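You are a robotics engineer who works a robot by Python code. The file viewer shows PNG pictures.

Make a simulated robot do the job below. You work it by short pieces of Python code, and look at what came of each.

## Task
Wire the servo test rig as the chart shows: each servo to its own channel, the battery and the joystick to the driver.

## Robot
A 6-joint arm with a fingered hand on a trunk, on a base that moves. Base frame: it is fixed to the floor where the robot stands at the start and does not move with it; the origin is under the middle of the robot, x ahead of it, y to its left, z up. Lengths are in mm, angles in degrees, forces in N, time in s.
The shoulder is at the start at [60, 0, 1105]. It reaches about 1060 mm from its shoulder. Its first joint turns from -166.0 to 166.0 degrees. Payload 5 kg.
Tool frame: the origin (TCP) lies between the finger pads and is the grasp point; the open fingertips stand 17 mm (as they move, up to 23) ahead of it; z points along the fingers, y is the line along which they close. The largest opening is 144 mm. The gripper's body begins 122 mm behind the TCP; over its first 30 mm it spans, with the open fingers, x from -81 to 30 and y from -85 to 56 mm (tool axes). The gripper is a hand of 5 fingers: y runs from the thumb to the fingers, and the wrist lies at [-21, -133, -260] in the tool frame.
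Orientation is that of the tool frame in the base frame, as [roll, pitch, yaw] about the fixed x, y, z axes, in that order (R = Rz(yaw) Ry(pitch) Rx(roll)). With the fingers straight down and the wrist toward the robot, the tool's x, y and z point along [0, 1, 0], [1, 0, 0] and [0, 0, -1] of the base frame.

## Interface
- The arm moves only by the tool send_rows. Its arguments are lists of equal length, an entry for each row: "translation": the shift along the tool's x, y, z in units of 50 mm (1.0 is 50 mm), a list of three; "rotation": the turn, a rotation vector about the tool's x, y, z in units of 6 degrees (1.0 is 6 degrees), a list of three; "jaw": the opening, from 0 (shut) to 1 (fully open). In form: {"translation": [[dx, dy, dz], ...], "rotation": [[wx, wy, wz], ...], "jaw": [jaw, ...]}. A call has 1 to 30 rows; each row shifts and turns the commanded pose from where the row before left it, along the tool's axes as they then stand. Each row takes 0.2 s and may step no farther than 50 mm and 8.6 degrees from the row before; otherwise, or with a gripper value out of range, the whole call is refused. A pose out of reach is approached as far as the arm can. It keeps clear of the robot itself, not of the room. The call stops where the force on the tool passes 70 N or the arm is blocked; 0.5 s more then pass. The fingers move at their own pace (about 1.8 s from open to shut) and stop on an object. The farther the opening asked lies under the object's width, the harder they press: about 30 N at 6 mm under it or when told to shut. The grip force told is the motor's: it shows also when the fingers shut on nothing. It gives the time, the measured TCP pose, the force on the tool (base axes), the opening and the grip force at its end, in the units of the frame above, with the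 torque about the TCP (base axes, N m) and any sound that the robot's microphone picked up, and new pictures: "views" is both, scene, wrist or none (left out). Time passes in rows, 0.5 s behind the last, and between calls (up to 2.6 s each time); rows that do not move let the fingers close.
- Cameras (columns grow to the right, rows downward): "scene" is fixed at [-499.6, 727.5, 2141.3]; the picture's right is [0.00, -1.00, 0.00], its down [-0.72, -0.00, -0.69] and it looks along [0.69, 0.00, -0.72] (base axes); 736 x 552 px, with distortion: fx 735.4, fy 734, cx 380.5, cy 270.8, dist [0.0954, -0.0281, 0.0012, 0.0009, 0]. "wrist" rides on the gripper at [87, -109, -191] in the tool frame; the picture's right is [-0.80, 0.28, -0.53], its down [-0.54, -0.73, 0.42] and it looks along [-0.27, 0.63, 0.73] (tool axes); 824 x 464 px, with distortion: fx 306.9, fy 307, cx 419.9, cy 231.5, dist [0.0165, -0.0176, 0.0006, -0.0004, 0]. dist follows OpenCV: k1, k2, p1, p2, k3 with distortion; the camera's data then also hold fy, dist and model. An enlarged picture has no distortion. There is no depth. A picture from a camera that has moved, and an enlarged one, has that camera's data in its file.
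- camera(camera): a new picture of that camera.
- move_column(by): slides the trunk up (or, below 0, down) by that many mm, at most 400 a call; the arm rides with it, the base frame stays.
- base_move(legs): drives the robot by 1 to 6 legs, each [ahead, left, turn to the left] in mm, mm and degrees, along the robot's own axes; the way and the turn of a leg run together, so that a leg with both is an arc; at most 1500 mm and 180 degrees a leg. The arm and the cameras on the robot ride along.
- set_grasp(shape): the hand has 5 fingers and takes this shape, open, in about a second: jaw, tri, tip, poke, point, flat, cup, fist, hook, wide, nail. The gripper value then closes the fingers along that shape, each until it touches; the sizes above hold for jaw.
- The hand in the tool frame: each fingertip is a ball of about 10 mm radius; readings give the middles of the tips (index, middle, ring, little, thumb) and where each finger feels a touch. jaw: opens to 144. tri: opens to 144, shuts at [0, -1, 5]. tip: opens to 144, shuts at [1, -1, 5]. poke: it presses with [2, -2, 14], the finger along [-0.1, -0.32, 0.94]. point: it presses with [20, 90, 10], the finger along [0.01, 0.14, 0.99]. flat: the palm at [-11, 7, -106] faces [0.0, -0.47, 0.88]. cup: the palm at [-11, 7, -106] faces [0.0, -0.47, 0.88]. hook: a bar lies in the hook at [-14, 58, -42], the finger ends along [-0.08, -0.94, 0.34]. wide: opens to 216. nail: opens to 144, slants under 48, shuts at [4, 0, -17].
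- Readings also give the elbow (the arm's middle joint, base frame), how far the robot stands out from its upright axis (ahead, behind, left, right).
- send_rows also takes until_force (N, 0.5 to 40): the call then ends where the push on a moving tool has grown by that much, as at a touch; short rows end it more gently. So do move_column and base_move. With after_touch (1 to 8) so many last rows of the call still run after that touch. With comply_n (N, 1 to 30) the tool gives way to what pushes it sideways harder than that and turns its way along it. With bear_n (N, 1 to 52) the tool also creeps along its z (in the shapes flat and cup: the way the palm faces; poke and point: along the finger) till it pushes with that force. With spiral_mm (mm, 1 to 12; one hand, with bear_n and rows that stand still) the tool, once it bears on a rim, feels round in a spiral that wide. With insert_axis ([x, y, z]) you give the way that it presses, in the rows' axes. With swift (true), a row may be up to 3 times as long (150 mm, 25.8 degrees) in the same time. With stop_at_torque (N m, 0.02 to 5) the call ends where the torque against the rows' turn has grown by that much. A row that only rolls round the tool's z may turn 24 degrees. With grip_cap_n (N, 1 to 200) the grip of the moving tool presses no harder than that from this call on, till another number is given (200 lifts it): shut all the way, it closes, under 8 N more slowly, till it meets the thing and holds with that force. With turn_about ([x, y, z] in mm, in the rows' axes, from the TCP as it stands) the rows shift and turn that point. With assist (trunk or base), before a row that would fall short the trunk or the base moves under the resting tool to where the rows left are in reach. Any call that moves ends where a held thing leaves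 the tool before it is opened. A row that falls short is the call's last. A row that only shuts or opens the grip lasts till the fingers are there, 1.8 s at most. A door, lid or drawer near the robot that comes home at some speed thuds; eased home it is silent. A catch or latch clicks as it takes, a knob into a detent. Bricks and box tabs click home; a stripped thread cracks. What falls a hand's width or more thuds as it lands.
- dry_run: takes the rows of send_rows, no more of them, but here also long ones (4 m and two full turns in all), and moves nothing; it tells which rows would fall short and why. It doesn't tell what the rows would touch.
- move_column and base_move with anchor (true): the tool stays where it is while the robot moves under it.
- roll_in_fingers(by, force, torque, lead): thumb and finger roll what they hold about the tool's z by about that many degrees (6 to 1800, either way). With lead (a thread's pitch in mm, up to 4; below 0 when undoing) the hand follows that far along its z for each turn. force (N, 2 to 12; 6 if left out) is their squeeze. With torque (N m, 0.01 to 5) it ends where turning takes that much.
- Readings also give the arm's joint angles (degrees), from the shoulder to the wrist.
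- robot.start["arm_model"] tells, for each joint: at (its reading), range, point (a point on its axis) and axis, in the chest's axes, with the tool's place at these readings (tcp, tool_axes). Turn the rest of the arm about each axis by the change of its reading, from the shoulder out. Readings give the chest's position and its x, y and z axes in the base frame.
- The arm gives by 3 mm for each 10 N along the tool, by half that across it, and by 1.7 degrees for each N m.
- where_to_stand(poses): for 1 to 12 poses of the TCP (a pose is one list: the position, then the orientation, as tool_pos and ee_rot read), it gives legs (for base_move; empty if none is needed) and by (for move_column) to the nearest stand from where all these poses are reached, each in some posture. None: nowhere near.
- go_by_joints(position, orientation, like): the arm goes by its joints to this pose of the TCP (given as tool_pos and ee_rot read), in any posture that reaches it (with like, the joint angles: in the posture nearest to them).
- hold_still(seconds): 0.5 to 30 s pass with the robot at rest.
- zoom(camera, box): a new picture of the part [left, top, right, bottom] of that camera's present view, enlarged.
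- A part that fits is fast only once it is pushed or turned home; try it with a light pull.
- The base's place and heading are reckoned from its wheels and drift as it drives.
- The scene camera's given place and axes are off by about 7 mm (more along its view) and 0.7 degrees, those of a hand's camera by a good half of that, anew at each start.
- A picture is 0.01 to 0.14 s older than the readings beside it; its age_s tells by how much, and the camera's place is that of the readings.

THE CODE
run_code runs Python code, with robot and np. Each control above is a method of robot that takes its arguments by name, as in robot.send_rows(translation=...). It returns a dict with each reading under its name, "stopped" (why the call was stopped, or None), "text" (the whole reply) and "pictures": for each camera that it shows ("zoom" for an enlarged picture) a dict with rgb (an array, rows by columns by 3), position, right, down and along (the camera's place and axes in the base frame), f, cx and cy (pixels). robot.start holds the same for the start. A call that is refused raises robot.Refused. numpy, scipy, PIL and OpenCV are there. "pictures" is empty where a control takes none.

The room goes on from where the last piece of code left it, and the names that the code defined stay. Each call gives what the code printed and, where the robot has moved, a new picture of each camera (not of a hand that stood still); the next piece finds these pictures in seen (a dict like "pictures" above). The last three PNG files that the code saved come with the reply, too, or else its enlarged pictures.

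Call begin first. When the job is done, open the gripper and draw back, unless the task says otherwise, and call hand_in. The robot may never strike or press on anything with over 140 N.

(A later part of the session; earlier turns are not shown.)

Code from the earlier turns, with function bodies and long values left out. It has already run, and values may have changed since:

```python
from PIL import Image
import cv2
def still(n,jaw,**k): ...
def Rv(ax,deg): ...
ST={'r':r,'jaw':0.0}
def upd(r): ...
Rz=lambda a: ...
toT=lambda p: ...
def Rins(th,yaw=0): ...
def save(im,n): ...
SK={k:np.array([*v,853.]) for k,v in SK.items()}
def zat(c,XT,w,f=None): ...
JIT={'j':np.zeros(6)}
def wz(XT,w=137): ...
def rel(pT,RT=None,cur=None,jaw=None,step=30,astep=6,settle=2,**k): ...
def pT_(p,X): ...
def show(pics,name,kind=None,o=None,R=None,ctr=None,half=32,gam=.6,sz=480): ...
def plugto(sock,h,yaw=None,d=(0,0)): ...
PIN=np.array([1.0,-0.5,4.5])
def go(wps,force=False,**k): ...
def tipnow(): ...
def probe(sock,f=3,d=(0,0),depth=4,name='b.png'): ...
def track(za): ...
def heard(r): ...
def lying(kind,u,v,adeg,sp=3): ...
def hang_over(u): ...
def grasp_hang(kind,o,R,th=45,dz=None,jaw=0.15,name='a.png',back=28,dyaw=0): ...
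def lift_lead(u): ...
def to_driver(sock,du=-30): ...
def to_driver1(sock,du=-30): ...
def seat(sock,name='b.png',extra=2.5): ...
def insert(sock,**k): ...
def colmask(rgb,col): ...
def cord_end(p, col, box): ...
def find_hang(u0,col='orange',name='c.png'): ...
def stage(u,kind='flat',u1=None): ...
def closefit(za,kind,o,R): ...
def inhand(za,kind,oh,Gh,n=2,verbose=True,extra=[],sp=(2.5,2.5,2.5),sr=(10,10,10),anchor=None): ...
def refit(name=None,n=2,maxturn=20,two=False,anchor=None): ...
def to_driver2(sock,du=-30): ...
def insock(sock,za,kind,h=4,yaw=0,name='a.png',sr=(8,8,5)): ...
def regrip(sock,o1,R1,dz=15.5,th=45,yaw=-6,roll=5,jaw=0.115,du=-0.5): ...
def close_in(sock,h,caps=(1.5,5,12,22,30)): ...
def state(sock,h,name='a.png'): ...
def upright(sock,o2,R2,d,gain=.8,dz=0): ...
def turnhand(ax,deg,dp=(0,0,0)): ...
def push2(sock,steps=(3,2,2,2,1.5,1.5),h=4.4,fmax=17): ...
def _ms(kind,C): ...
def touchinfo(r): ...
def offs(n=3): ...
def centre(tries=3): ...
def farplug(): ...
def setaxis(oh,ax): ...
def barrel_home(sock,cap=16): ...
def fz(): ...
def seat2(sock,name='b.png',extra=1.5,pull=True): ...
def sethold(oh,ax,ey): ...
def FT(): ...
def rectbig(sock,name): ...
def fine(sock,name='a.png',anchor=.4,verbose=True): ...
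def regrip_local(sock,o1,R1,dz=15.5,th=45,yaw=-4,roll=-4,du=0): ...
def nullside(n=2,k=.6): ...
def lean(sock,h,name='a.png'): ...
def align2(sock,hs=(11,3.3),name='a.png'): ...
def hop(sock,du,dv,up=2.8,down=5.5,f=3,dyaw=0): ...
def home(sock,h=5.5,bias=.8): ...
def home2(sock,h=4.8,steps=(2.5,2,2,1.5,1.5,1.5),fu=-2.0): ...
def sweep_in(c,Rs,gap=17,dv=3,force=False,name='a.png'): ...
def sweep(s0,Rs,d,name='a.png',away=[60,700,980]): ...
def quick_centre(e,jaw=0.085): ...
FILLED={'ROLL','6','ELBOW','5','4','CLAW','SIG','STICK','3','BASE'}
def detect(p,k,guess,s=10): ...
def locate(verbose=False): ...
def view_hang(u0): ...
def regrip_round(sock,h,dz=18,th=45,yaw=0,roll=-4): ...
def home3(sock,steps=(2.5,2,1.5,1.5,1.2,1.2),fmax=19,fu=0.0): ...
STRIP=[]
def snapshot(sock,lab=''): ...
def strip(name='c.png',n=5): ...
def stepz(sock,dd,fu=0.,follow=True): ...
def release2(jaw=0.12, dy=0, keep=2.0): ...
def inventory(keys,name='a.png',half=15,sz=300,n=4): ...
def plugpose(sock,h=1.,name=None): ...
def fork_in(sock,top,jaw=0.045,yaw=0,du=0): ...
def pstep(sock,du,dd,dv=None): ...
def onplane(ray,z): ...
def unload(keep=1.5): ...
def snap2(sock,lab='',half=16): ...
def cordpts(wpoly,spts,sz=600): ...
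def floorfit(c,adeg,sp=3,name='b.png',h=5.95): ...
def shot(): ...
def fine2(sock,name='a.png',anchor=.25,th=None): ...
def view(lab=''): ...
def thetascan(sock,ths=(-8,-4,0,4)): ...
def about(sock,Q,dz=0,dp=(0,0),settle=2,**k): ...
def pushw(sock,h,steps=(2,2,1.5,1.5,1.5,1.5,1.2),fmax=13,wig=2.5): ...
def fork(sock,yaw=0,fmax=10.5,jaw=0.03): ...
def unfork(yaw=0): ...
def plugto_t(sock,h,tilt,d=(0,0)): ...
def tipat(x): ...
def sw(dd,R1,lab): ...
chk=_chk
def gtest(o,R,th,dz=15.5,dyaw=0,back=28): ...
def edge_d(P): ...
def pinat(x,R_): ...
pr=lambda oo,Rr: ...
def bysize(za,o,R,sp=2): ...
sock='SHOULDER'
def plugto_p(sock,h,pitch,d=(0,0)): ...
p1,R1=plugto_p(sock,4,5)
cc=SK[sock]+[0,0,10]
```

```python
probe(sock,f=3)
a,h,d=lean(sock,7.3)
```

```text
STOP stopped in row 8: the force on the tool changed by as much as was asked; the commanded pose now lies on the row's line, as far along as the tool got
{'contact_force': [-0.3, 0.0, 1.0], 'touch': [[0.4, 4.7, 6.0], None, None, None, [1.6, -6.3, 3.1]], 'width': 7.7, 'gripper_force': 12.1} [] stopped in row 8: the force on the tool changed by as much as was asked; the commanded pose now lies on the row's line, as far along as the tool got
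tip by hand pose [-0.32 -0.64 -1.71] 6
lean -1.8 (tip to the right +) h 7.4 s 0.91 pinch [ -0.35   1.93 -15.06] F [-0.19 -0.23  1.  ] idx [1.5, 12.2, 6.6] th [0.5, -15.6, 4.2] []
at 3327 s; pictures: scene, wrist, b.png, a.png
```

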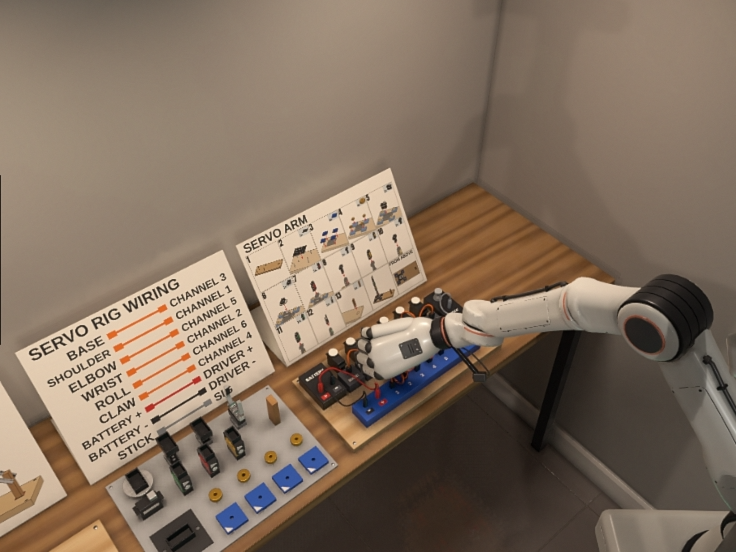

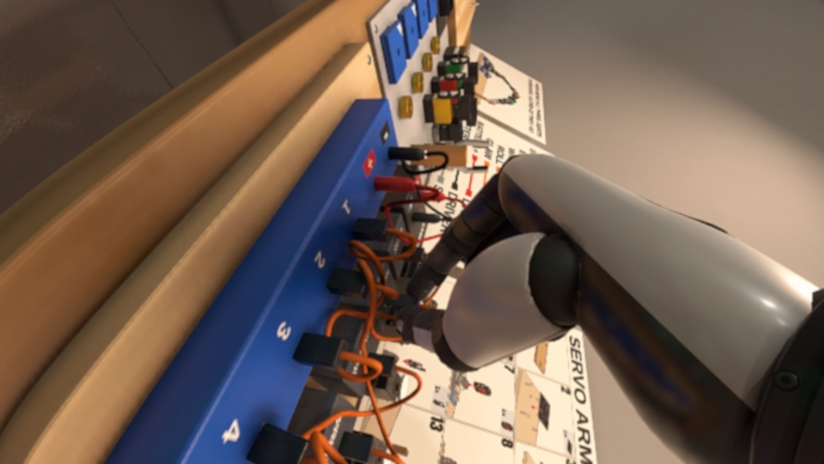

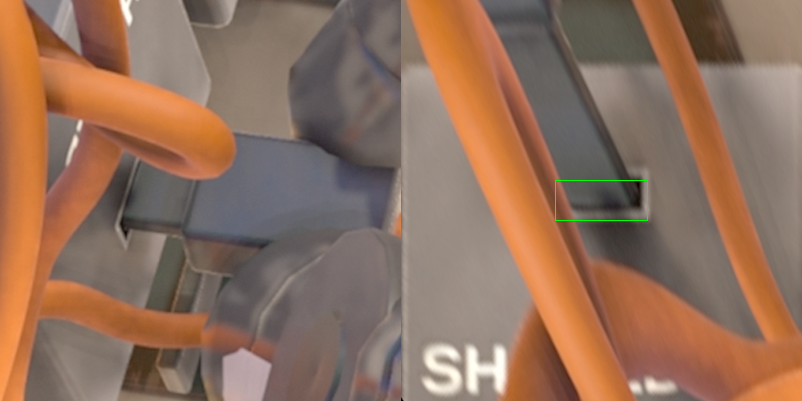

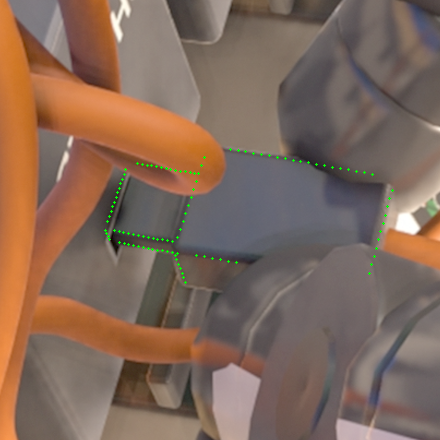

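```python
p,R=locate();print(p+R@PIN-SK[sock])
for i,(ang,dv) in enumerate(((3,-.8),(-6,-.8),(7,-.6),(-7,0),(6,0),(-3,0))):
    F=FT();dz=.7 if F[2]<3.2 else 0.1
    r=about(sock,Rz(ang),dz=dz,dp=(float(np.clip(.12*a+F[0]*.2,-.5,.5)),dv+(float(np.clip(F[1]*.2,-.4,.4)) if dv==0 else 0)),settle=3,until_force=6)
    a,h,d=lean(sock,h);c=ST['cur'];p,R=locate();ST['cur']=c;print('   w',r['width'],'PIN',p+R@PIN-SK[sock])
    if h<5.7 and i>=2: print('in after',i,ang);break
```

```text
[-1.6   0.52 22.5 ]
lean 1.2 (tip to the right +) h 6.9 s 0.97 pinch [  0.27   1.44 -15.39] F [ 0.24 -0.15  1.68] idx [1.5, 12.2, 6.6] th [0.5, -15.6, 4.2] []
   w 7.7 PIN [-2.4   0.14 22.29]
lean 3.1 (tip to the right +) h 6.5 s 0.86 pinch [  1.39   1.15 -15.29] F [-0.65  0.39  3.3 ] idx [1.5, 12.2, 6.6] th [0.1, -15.4, 2.7] []
   w 7.7 PIN [-2.07 -1.55 21.74]
lean 3.8 (tip to the right +) h 5.6 s 0.97 pinch [  2.57   0.19 -16.07] F [0.2  0.6  3.39] idx [1.5, 12.2, 6.6] th [-0.4, -16.2, 4.5] []
   w 7.0 PIN [-2.2  -2.75 21.65]
in after 2 7
at 3332 s; pictures: scene, wrist, a.png
```

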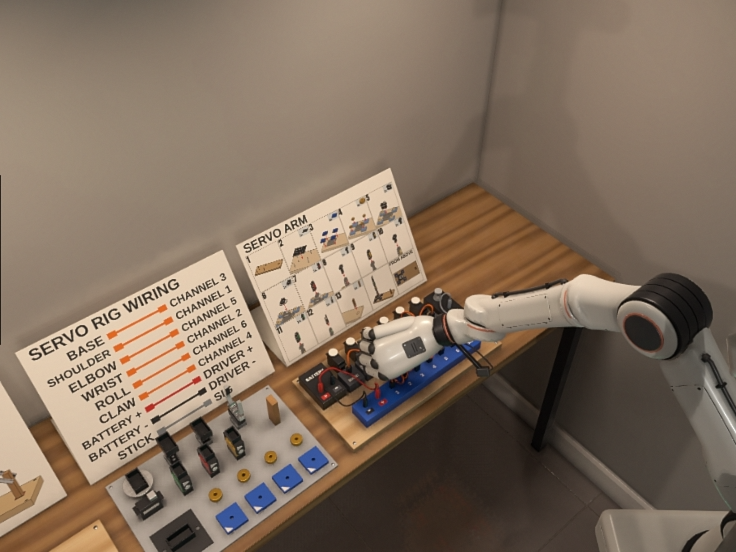

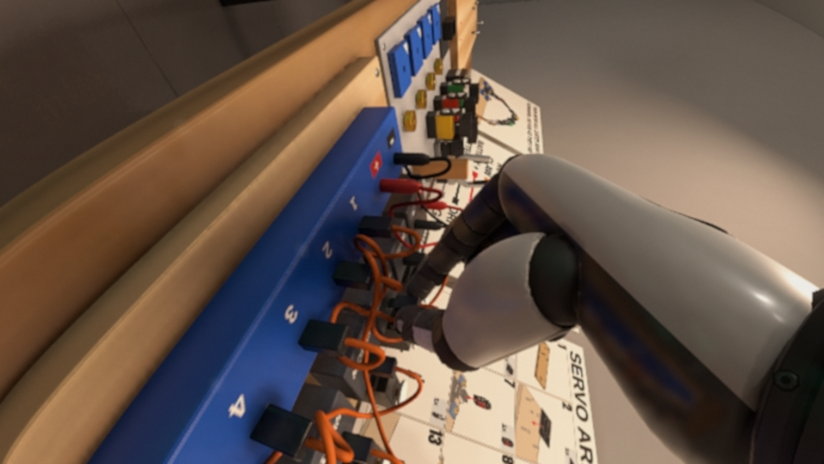

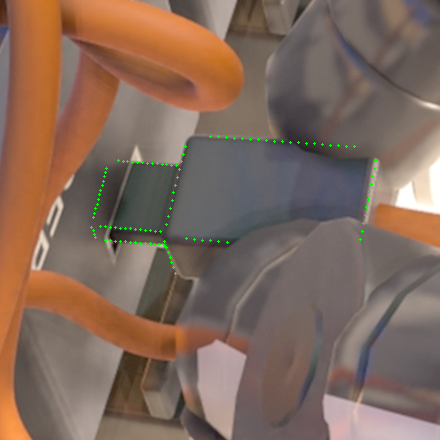

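```python
r=about(sock,Rv([0,1,0],3)@Rz(-3),dz=0,dp=(0.3,0.9),settle=3,until_force=6)
for cap in (18,24):
    r=upd(still(3,0,grip_cap_n=cap));print(cap,FT(),r['width'])
a,h,d=lean(sock,h)
ok,a,h=pushw(sock,h,steps=(2,1.8,1.5,1.5),wig=2.5);print(ok,a,h,ST['r']['width'],ST['r'].get('touch'))
```

```text
18 [0.79 0.11 3.78] 7.0
24 [-0.08  0.45  3.88] 6.5
lean -1.6 (tip to the right +) h 6.2 s 0.92 pinch [  1.08   1.28 -15.66] F [-0.08  0.45  3.88] idx [2.0, 10.9, 5.6] th [0.6, -15.3, 3.2] []
lean -3.0 (tip to the right +) h 5.5 s 0.95 pinch [  0.4    1.51 -15.16] F [-0.01  0.1   5.36] idx [2.1, 12.2, 6.1] th [0.6, -15.3, 3.2] []
lean -0.5 (tip to the right +) h 4.6 s 0.87 pinch [  1.29   1.37 -15.53] F [ 1.22 -0.72  7.49] idx [1.6, 10.3, 5.4] th [0.6, -15.3, 3.2] []
lean 0.6 (tip to the right +) h 4.3 s 0.94 pinch [  1.03   0.81 -15.01] F [-0.61 -0.61  6.94] idx [2.1, 11.9, 6.0] th [-1.3, -13.9, 3.3] []
lean 0.2 (tip to the right +) h 4.4 s 0.89 pinch [  1.06   1.81 -13.95] F [-1.51 -0.65  8.61] idx [2.1, 11.9, 6.0] th [-1.8, -14.0, 2.5] []
False 0.23069371205945224 4.390646316717493 5.7 [[0.7, 5.7, 6.8], None, None, None, [-0.7, -6.2, 4.1]]
at 3341 s; pictures: scene, wrist, a.png
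```

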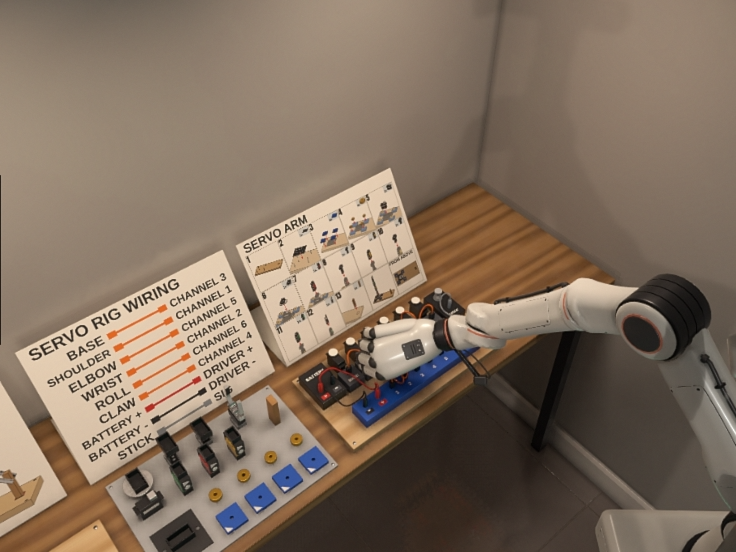

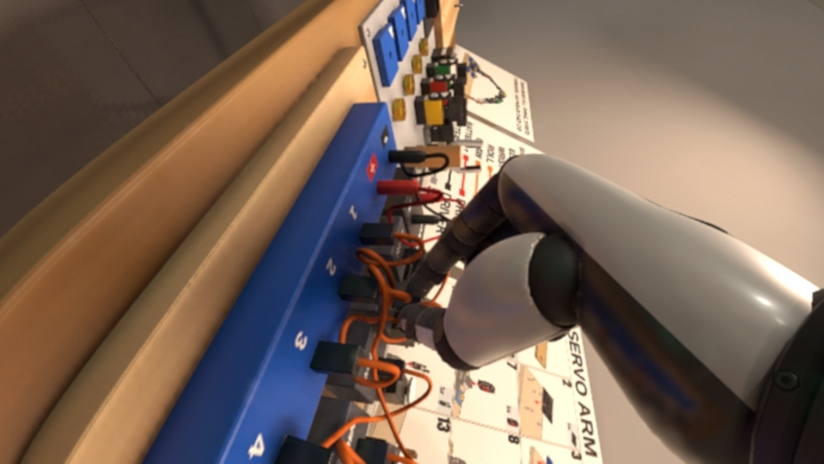

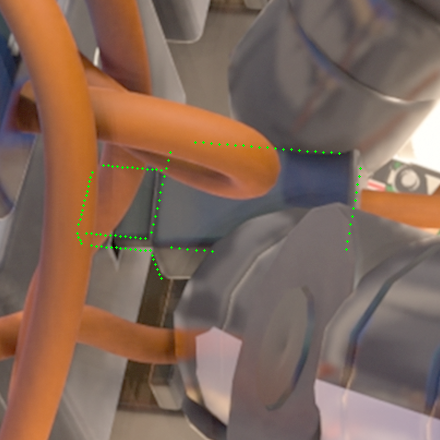

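```python
for ang,dz in ((4,1.0),(-4,1.0),(4,0.8),(-4,.6)):
    F=FT();r=about(sock,Rz(ang),dz=dz if F[2]<11 else .2,dp=(float(np.clip(.1*a+.12*F[0],-.5,.5)),float(np.clip(F[1]*.4,-.7,.7))),settle=3,until_force=8);hd=heard(r)
    a,h,d=lean(sock,h);print(ST['r']['width'],ST['r'].get('touch'))
    if hd or FT()[2]>13: break
```

```text
lean 4.8 (tip to the right +) h 2.6 s 0.93 pinch [  1.18   0.13 -14.53] F [-1.48 -0.92  7.78] idx [2.1, 11.9, 6.0] th [-1.8, -14.0, 2.5] []
4.9 [[1.1, 5.9, 6.1], None, None, None, [0.4, -5.3, 4.0]]
lean 2.5 (tip to the right +) h 2.8 s 0.82 pinch [  2.37   1.06 -13.71] F [-2.07 -0.39  8.56] idx [2.1, 11.9, 6.0] th [-3.0, -14.5, 3.4] []
4.8 [[1.0, 6.0, 5.9], None, None, None, [-1.2, -6.2, 3.3]]
lean -1.8 (tip to the right +) h 2.3 s 0.92 pinch [  1.19   1.44 -13.56] F [-1.51 -0.74 10.45] idx [2.1, 11.9, 6.0] th [-2.1, -12.3, 2.2] []
4.8 [[0.5, 6.3, 5.7], None, None, None, [-1.9, -6.1, 4.0]]
lean -12.8 (tip to the right +) h 3.9 s 0.82 pinch [  1.93   5.74 -10.46] F [-0.25 -0.54  9.57] idx [2.1, 11.9, 6.0] th [-2.5, -14.3, 2.5] []
4.8 [[0.7, 6.3, 5.3], None, None, None, [-0.9, -6.2, 3.7]]
at 3347 s; pictures: scene, wrist, a.png
```

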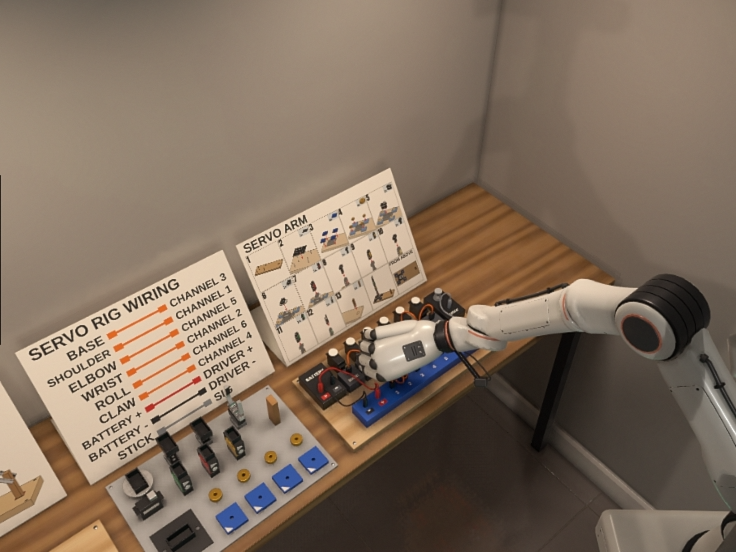

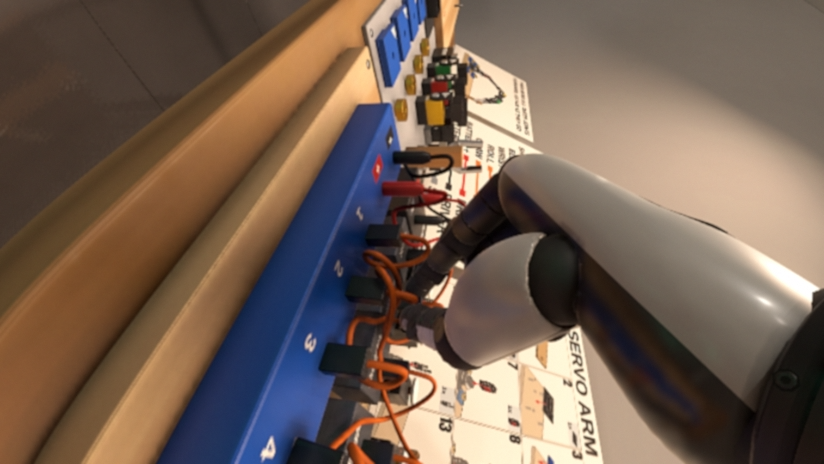

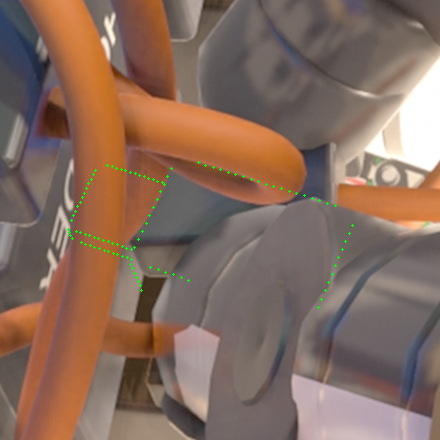

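```python
STRIP.clear()
for ang,dz in ((4,1.0),(-4,0.9),(4,0.8),(-3,.6)):
    F=FT();r=about(sock,Rz(ang),dz=dz if F[2]<11.5 else .2,dp=(float(np.clip(.12*F[0],-.4,.4)),float(np.clip(F[1]*.4,-.7,.7))),settle=3,until_force=8);hd=heard(r)
    c=ST['cur'];p,R=locate();ST['cur']=c;print(FT(),hd,'PIN',p+R@PIN-SK[sock],r['width'],r.get('touch'));snap2(sock,'%.1f'%FT()[2],half=22)
    if hd or FT()[2]>13: break
strip('a.png',4)
```

```text
[-0.97 -0.38 10.26] [] PIN [-1.78 -1.71 15.18] 4.8 [[1.1, 4.9, 6.2], None, None, None, [-1.4, -5.4, 4.2]]
[-0.97  0.17  9.6 ] ['heard: snap'] PIN [-2.11 -2.55 13.75] 4.8 [[1.0, 6.0, 7.0], None, None, None, [-1.3, -6.4, 4.7]]
at 3351 s; pictures: scene, wrist, c.png, a.png
```

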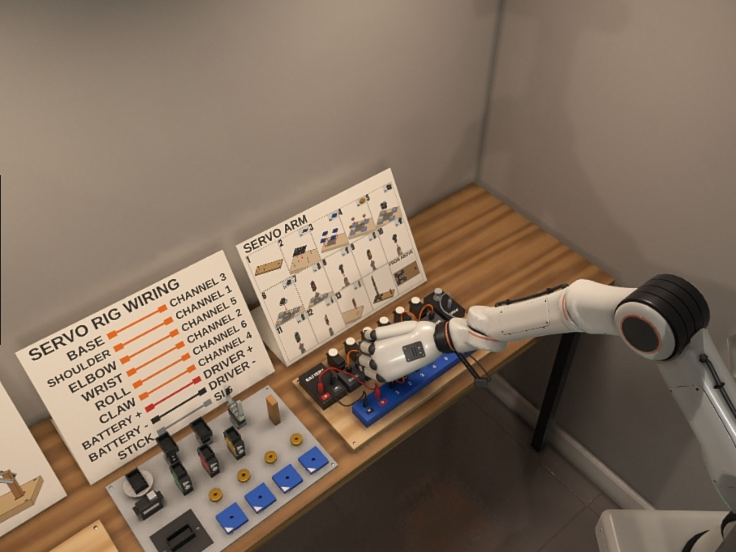

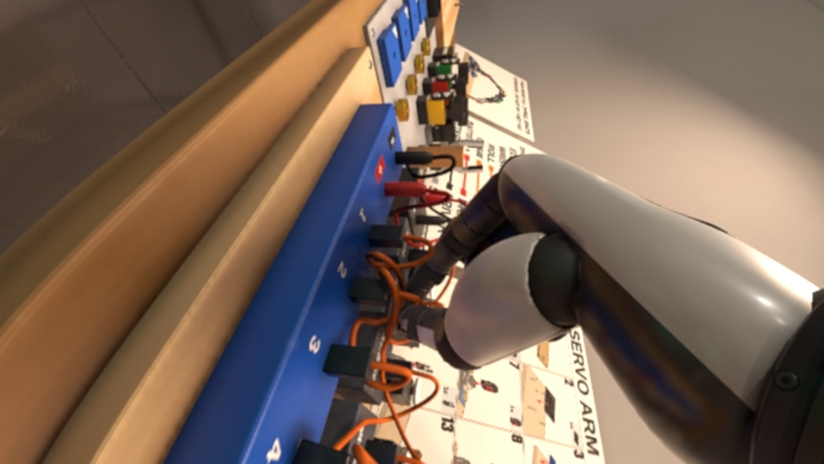

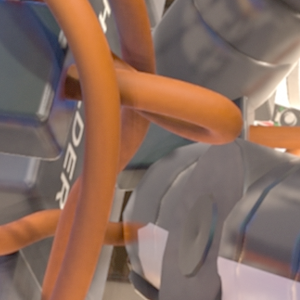

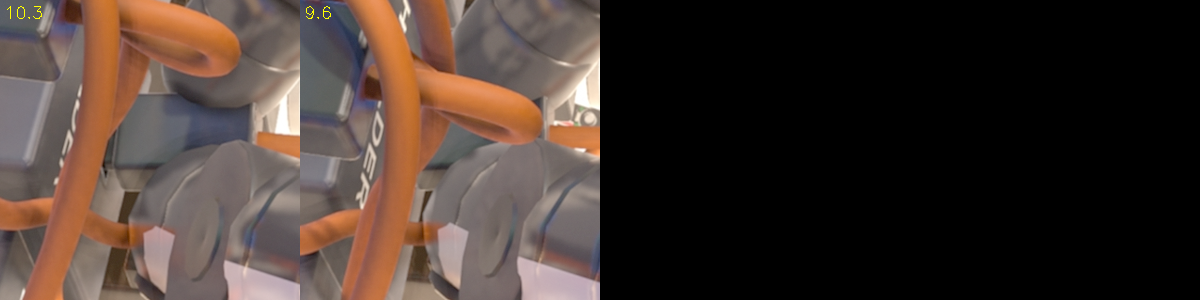

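```python
for ang,dz in ((4,0.9),(-2,0.7)):
    F=FT();r=about(sock,Rz(ang),dz=dz,dp=(.4,float(np.clip(F[1]*.4+.2,-.7,.7))),settle=3,until_force=8)
    c=ST['cur'];p,R=locate();ST['cur']=c;print(FT(),heard(r),'PIN',p+R@PIN-SK[sock],r['width'],r.get('touch'));snap2(sock,'%.1f'%FT()[2],half=22)
    if FT()[2]>11.5: break
strip('b.png',2)
release2(jaw=0.12);FILLED.add('SHOULDER')
go([((-275,760,985),Rins(45))],step=10,until_force=3)
inventory(['1','2','3','4','BASE','SHOULDER','ELBOW','WRIST'],'a.png')
```

```text
[-1.22 -0.76 10.53] [] PIN [-1.57 -1.98 13.54] 4.8 [[1.6, 5.6, 5.5], None, None, None, [-2.3, -5.5, 4.5]]
[-0.84 -0.86 11.98] [] PIN [-1.54 -2.27 12.93] 4.8 [[1.3, 6.0, 6.0], None, None, None, [-3.0, -6.1, 3.5]]
before opening [0.14 0.56 1.75]
{'contact_force': [-0.3, 0.8, 2.1], 'touch': None, 'width': 18.9, 'gripper_force': 0.0} [] None
at 3367 s; pictures: scene, wrist, c.png, b.png, a.png
```

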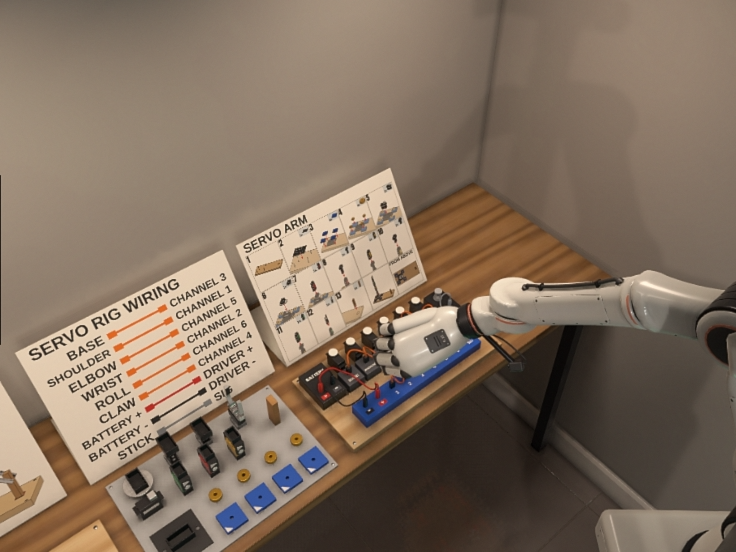

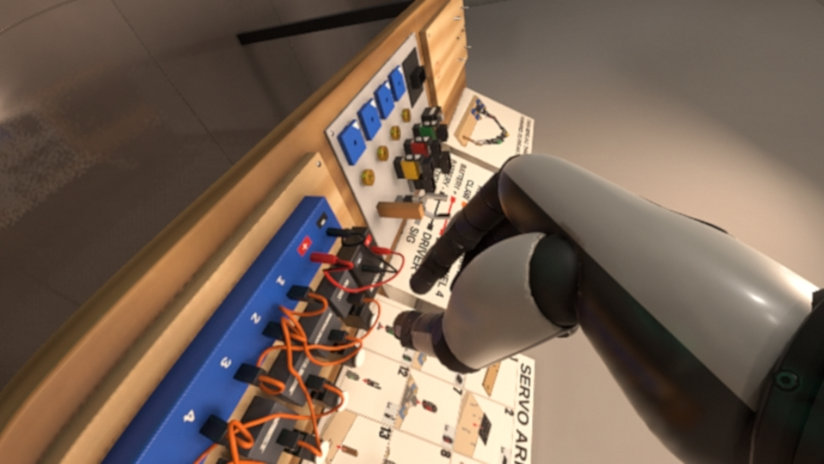

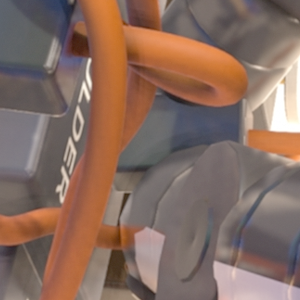

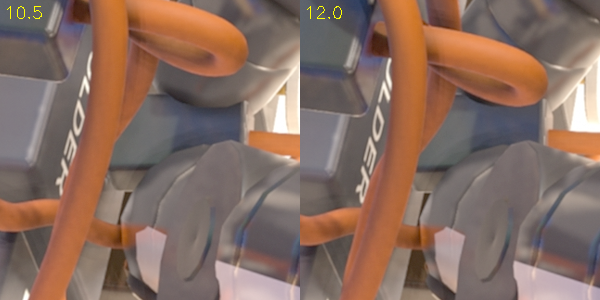

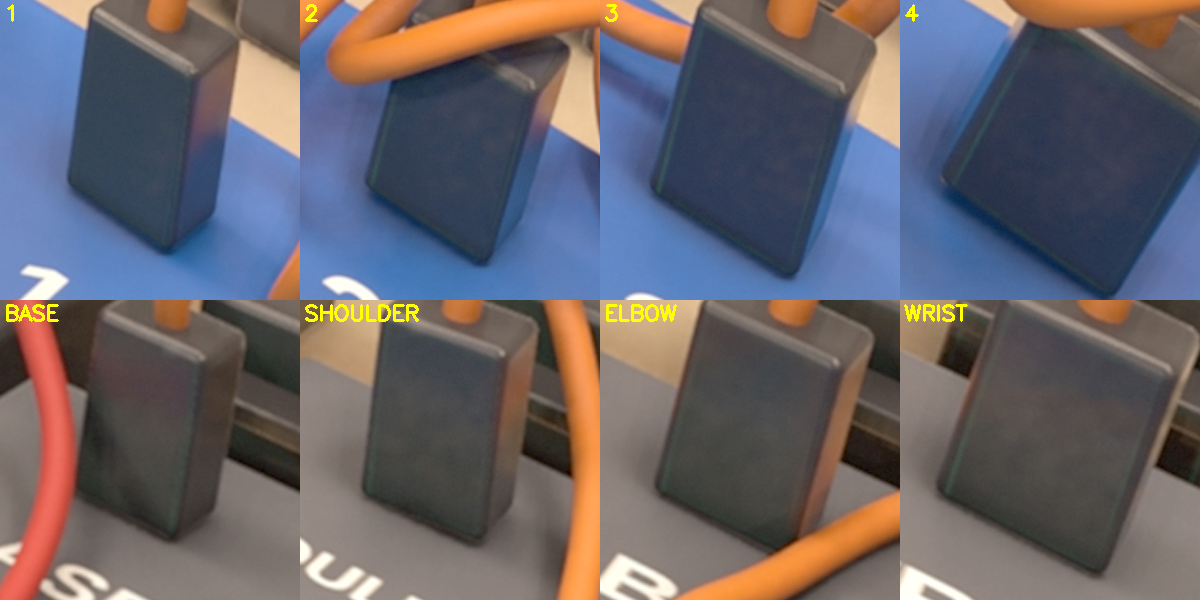

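```python
def meas(keys,name='a.png',n=4):
    locate();ims=[]
    for s in keys:
        plugpose(s,h=.3,name='c.png');im=np.ascontiguousarray(np.rot90(np.array(Image.open('c.png'))))[90:390,70:370].copy()
        cv2.putText(im,s,(4,20),cv2.FONT_HERSHEY_SIMPLEX,.7,(255,255,0),2);ims.append(im)
    ims+=[np.zeros_like(ims[0])]*((-len(ims))%n)
    save(np.vstack([np.hstack(ims[i:i+n]) for i in range(0,len(ims),n)]),name)
meas(['1','2','3','BASE','SHOULDER','ELBOW','WRIST'],'a.png')
go([((-170,745,990),Rins(47))],step=12)
meas(['4','5','6','ROLL','CLAW','WRIST','3','2'],'b.png')
```

```text
1 score 0.81 shoulder [-0.26 -0.3  -0.15] top [-0.41 -0.05 19.35] lean right -0.4
2 score 0.81 shoulder [ 0.48 -0.57  0.11] top [ 1.18 -0.29 19.59] lean right 2.1
3 score 0.80 shoulder [-0.16 -0.49 -0.35] top [ 0.03  0.27 19.13] lean right 0.6
BASE score 0.84 shoulder [ 0.57 -0.35 -0.25] top [-0.77  1.77 19.08] lean right -3.9
SHOULDER score 0.80 shoulder [-0.03 -0.84 -0.33] top [-1.73  1.04 19.01] lean right -5.0
ELBOW score 0.91 shoulder [ 0.07 -0.67 -0.12] top [ 0.36 -0.27 19.37] lean right 0.8
WRIST score 0.82 shoulder [ 0.01 -1.02  0.07] top [ 0.01  0.45 19.52] lean right -0.0
4 score 0.82 shoulder [ 0.34 -0.47  0.16] top [ 2.17 -0.04 19.57] lean right 5.4
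5 score 0.80 shoulder [ 0.27 -0.33 -0.59] top [-0.23  0.91 18.87] lean right -1.5
6 score 0.79 shoulder [ 0.2  -0.87 -0.01] top [ 0.93  0.01 19.46] lean right 2.1
ROLL score 0.90 shoulder [ 0.06 -0.74  0.02] top [-0.73 -0.15 19.49] lean right -2.3
CLAW score 0.81 shoulder [ 0.07 -0.99  0.29] top [ 0.32 -0.55 19.79] lean right 0.7
WRIST score 0.84 shoulder [ 0.17 -0.01 -0.26] top [-0.27  0.09 19.23] lean right -1.3
3 score 0.80 shoulder [ 0.06  0.05 -0.38] top [-0.4   0.1  19.12] lean right -1.3
2 score 0.83 shoulder [-0.26  0.16 -0.01] top [ 1.16  0.36 19.43] lean right 4.2
at 3370 s; pictures: scene, wrist, a.png, c.png, b.png
```

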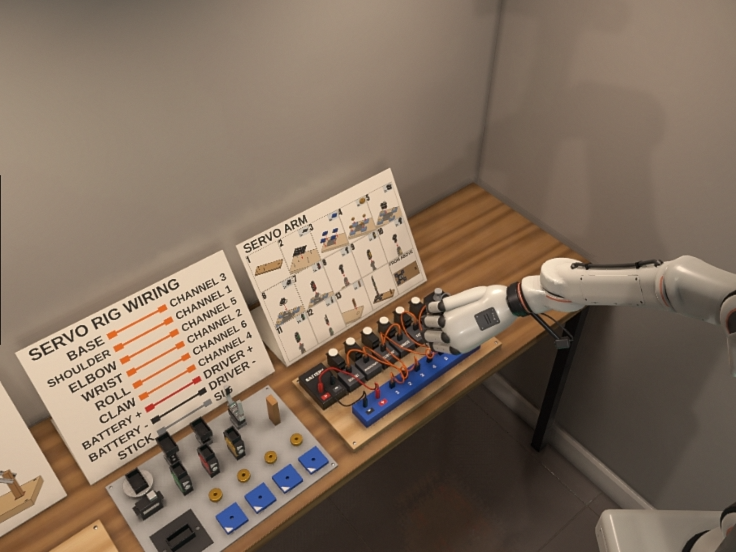

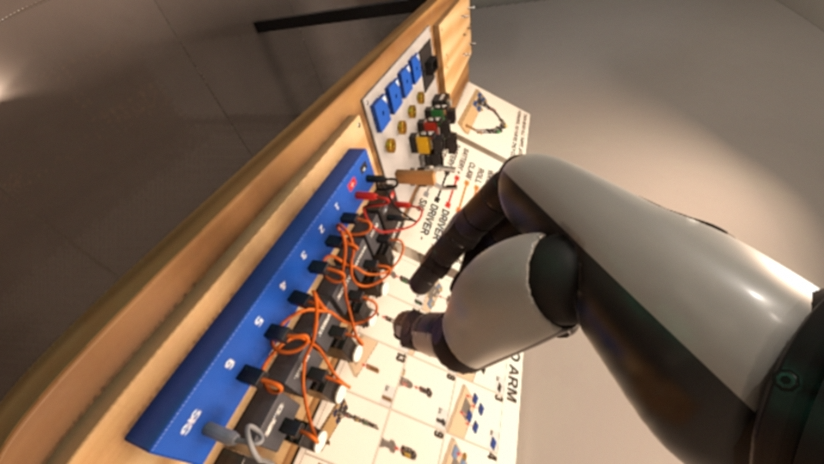

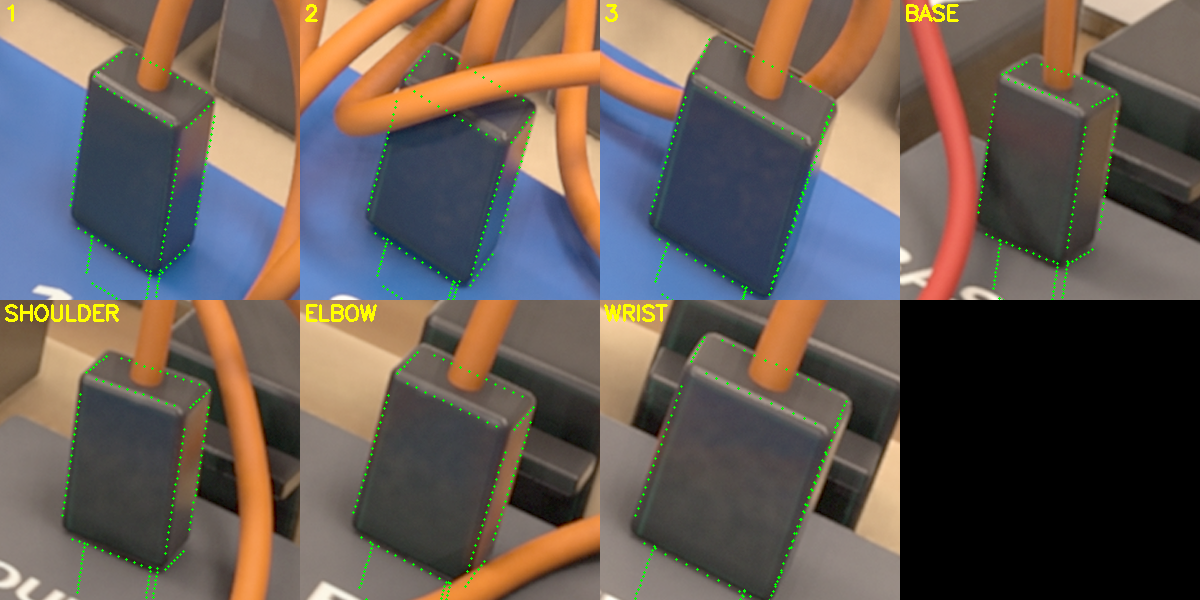

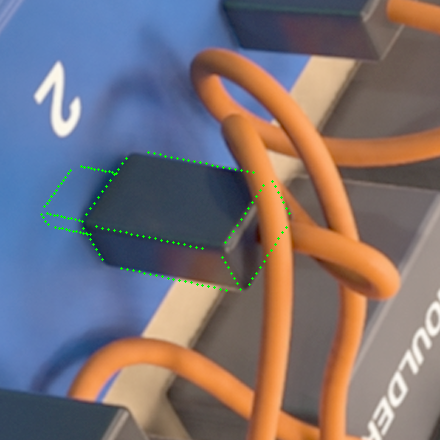

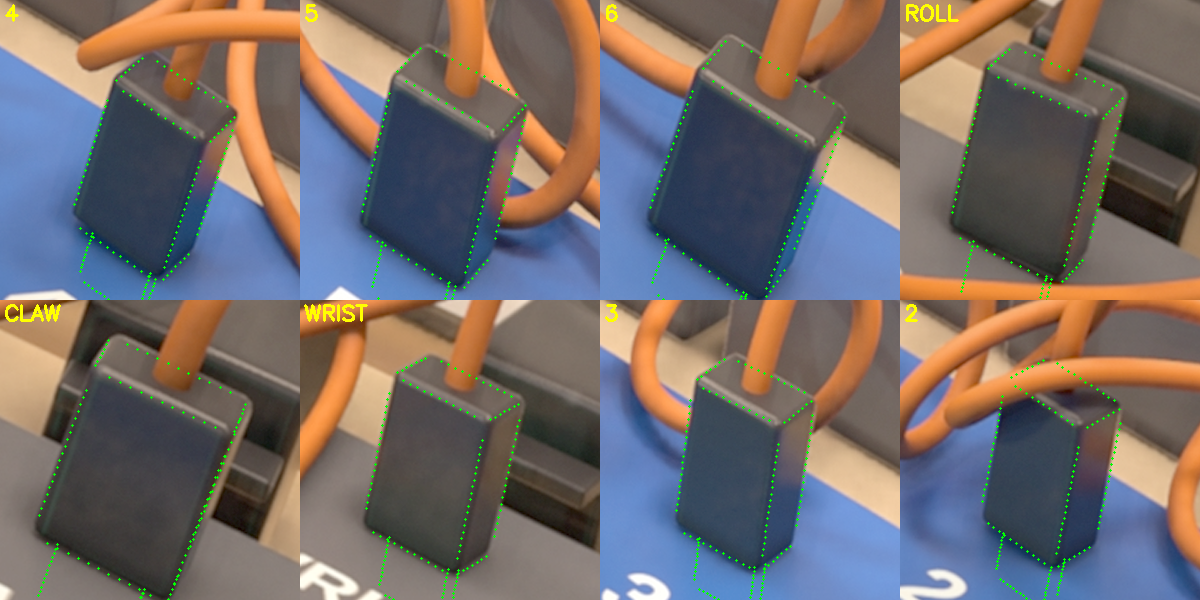

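```python
wp=[((-200,700,990),Rins(65)),((-215,700,968),Rins(88))];print(chk(wp))
go(wp,step=12,astep=4,until_force=3)
JIT['j']=np.zeros(6)
def inv2(keys,name='a.png',half=11,sz=300,n=4):
    ims=[]
    for s in keys:
        z=wz(SK[s]+[0,0,4],137);c=SK[s]+[0,0,4]
        show([z],name,ctr=c,half=half*1.5,sz=int(sz*1.5));im=np.array(Image.open(name))
        a=pT_(z,c+[0,0,5])[0]-pT_(z,c)[0];ang=np.degrees(np.arctan2(a[1],a[0]))+90
        M=cv2.getRotationMatrix2D((sz*.75,sz*.75),ang,1);im=cv2.warpAffine(im,M,im.shape[:2],flags=cv2.INTER_CUBIC)[sz//4:sz//4+sz,sz//4:sz//4+sz].copy()
        cv2.putText(im,s,(4,20),cv2.FONT_HERSHEY_SIMPLEX,.7,(255,255,0),2);ims.append(im)
    ims+=[np.zeros_like(ims[0])]*((-len(ims))%n)
    save(np.vstack([np.hstack(ims[i:i+n]) for i in range(0,len(ims),n)]),name)
inv2(['1','2','3','4','5','6','D+','D-','BASE','SHOULDER','ELBOW','WRIST','ROLL','B+','B-','CLAW'],half=14);print(toT(wz(SK['3'])['position']))
```

```text
{'ok': True, 'margin': 10, 'jump': 12, 'err': np.float64(0.0001), 'umax': -46, 'q6min': 51, 'q': array([-34.,  31.,   0., 136., -15., -94., -52.])}
[-106.46  497.26  885.07]
at 3374 s; pictures: scene, wrist, a.png
```

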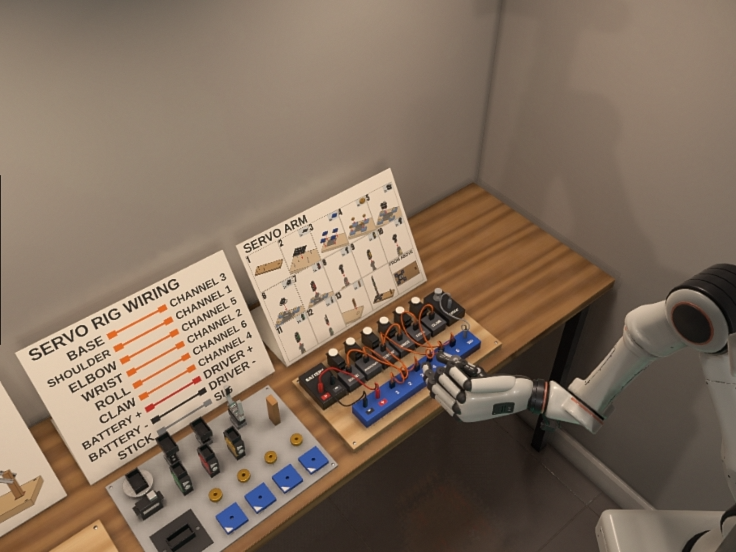

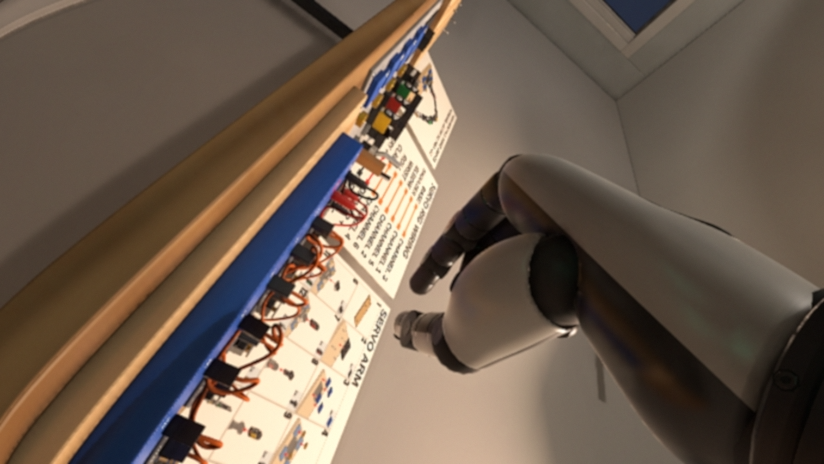

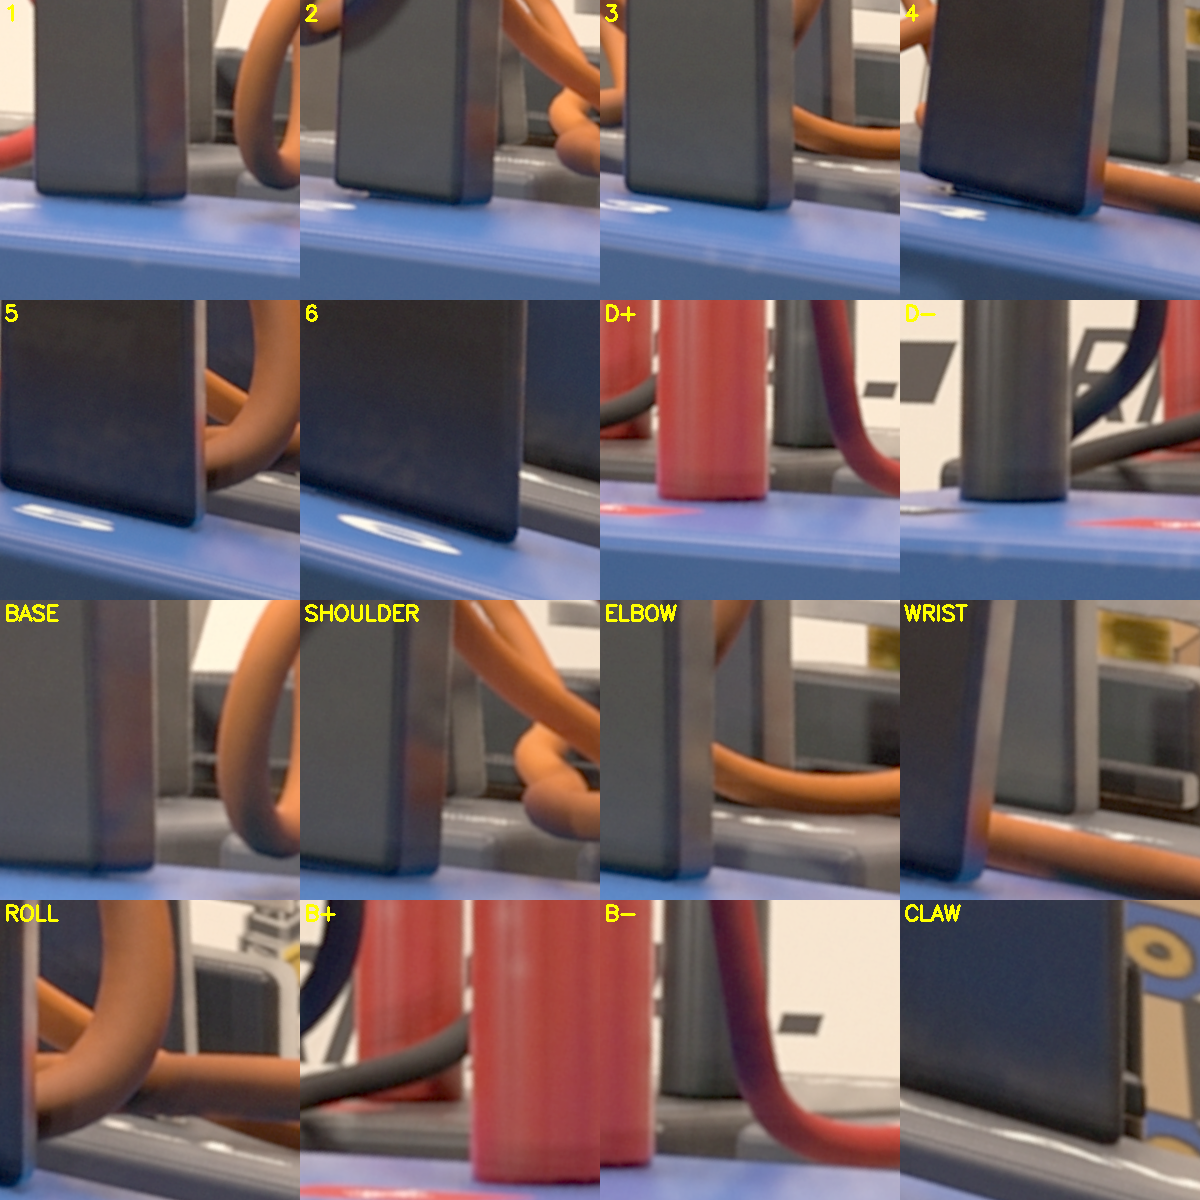

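```python
go([((-285,700,978),Rins(86))],step=12,astep=4,until_force=3)
inv2(['B+','B-','BASE','SHOULDER','ELBOW','WRIST','ROLL','1'],half=14);print(toT(wz(SK['3'])['position']))
go([((-130,705,980),Rins(84))],step=12,astep=4,until_force=3)
inv2(['BASE','SHOULDER','ELBOW','WRIST','ROLL','CLAW','STICK','SIG'],name='b.png',half=14);print(toT(wz(SK['3'])['position']))
```

```text
[-175.05  494.06  902.19]
[-20.57 498.26 910.81]
at 3385 s; pictures: scene, wrist, a.png, b.png
```

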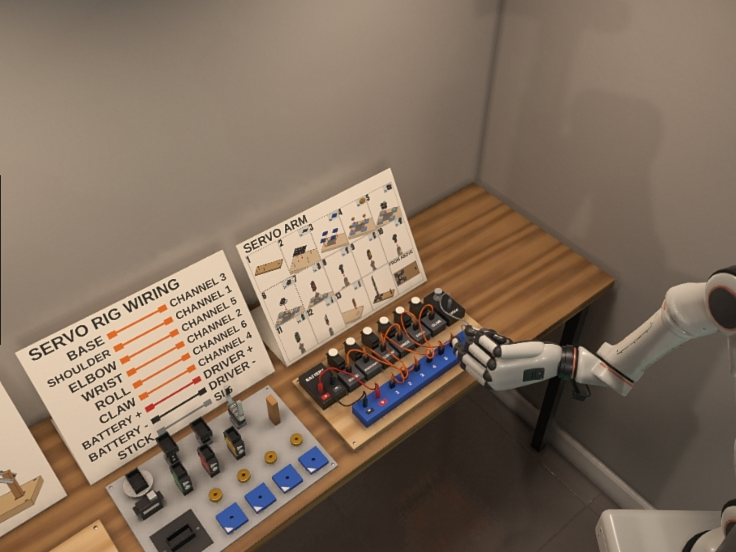

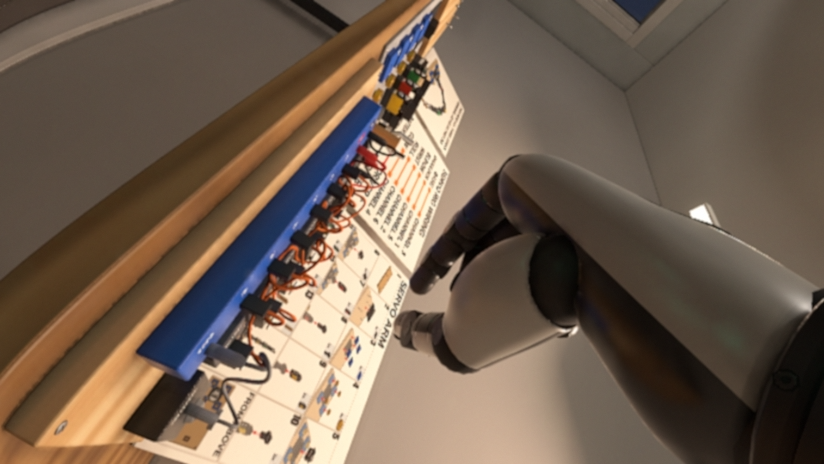

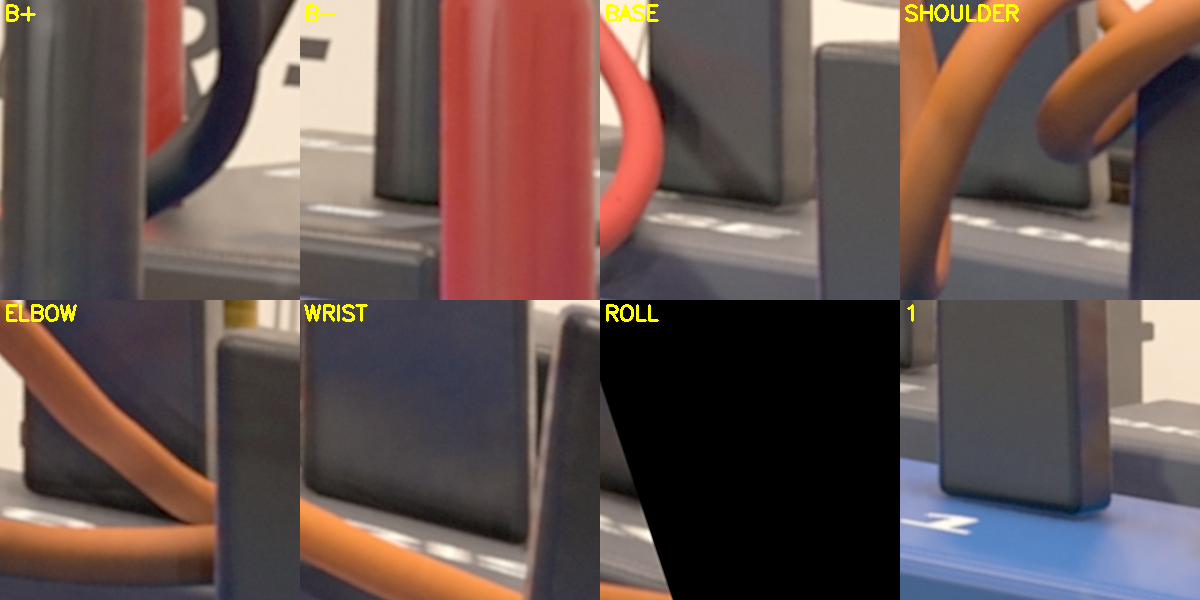

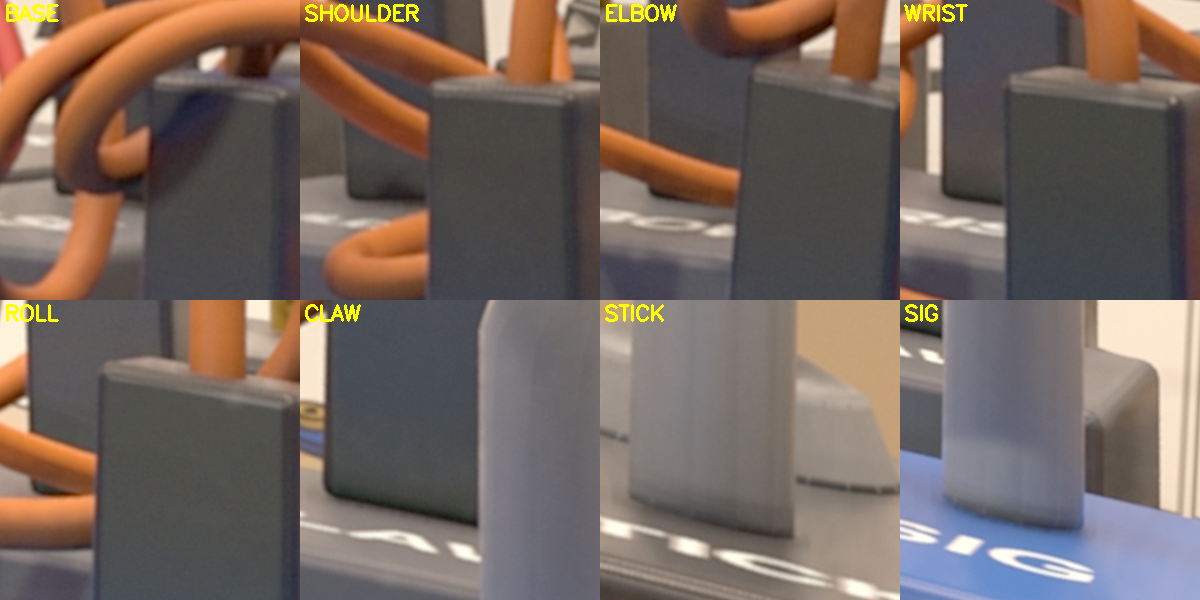

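```python
sock='4'
go([((-160,690,975),Rins(60)),((-175,700,945),Rins(45))],step=12,astep=4,until_force=3,jaw=0.1)
p,R=locate();cc=SK[sock]+[0,0,22]
show([wz(cc,190),zat('scene',cc,60)],'a.png',ctr=cc,half=42,sz=650)
```

```text
at 3389 s; pictures: scene, wrist, a.png
```

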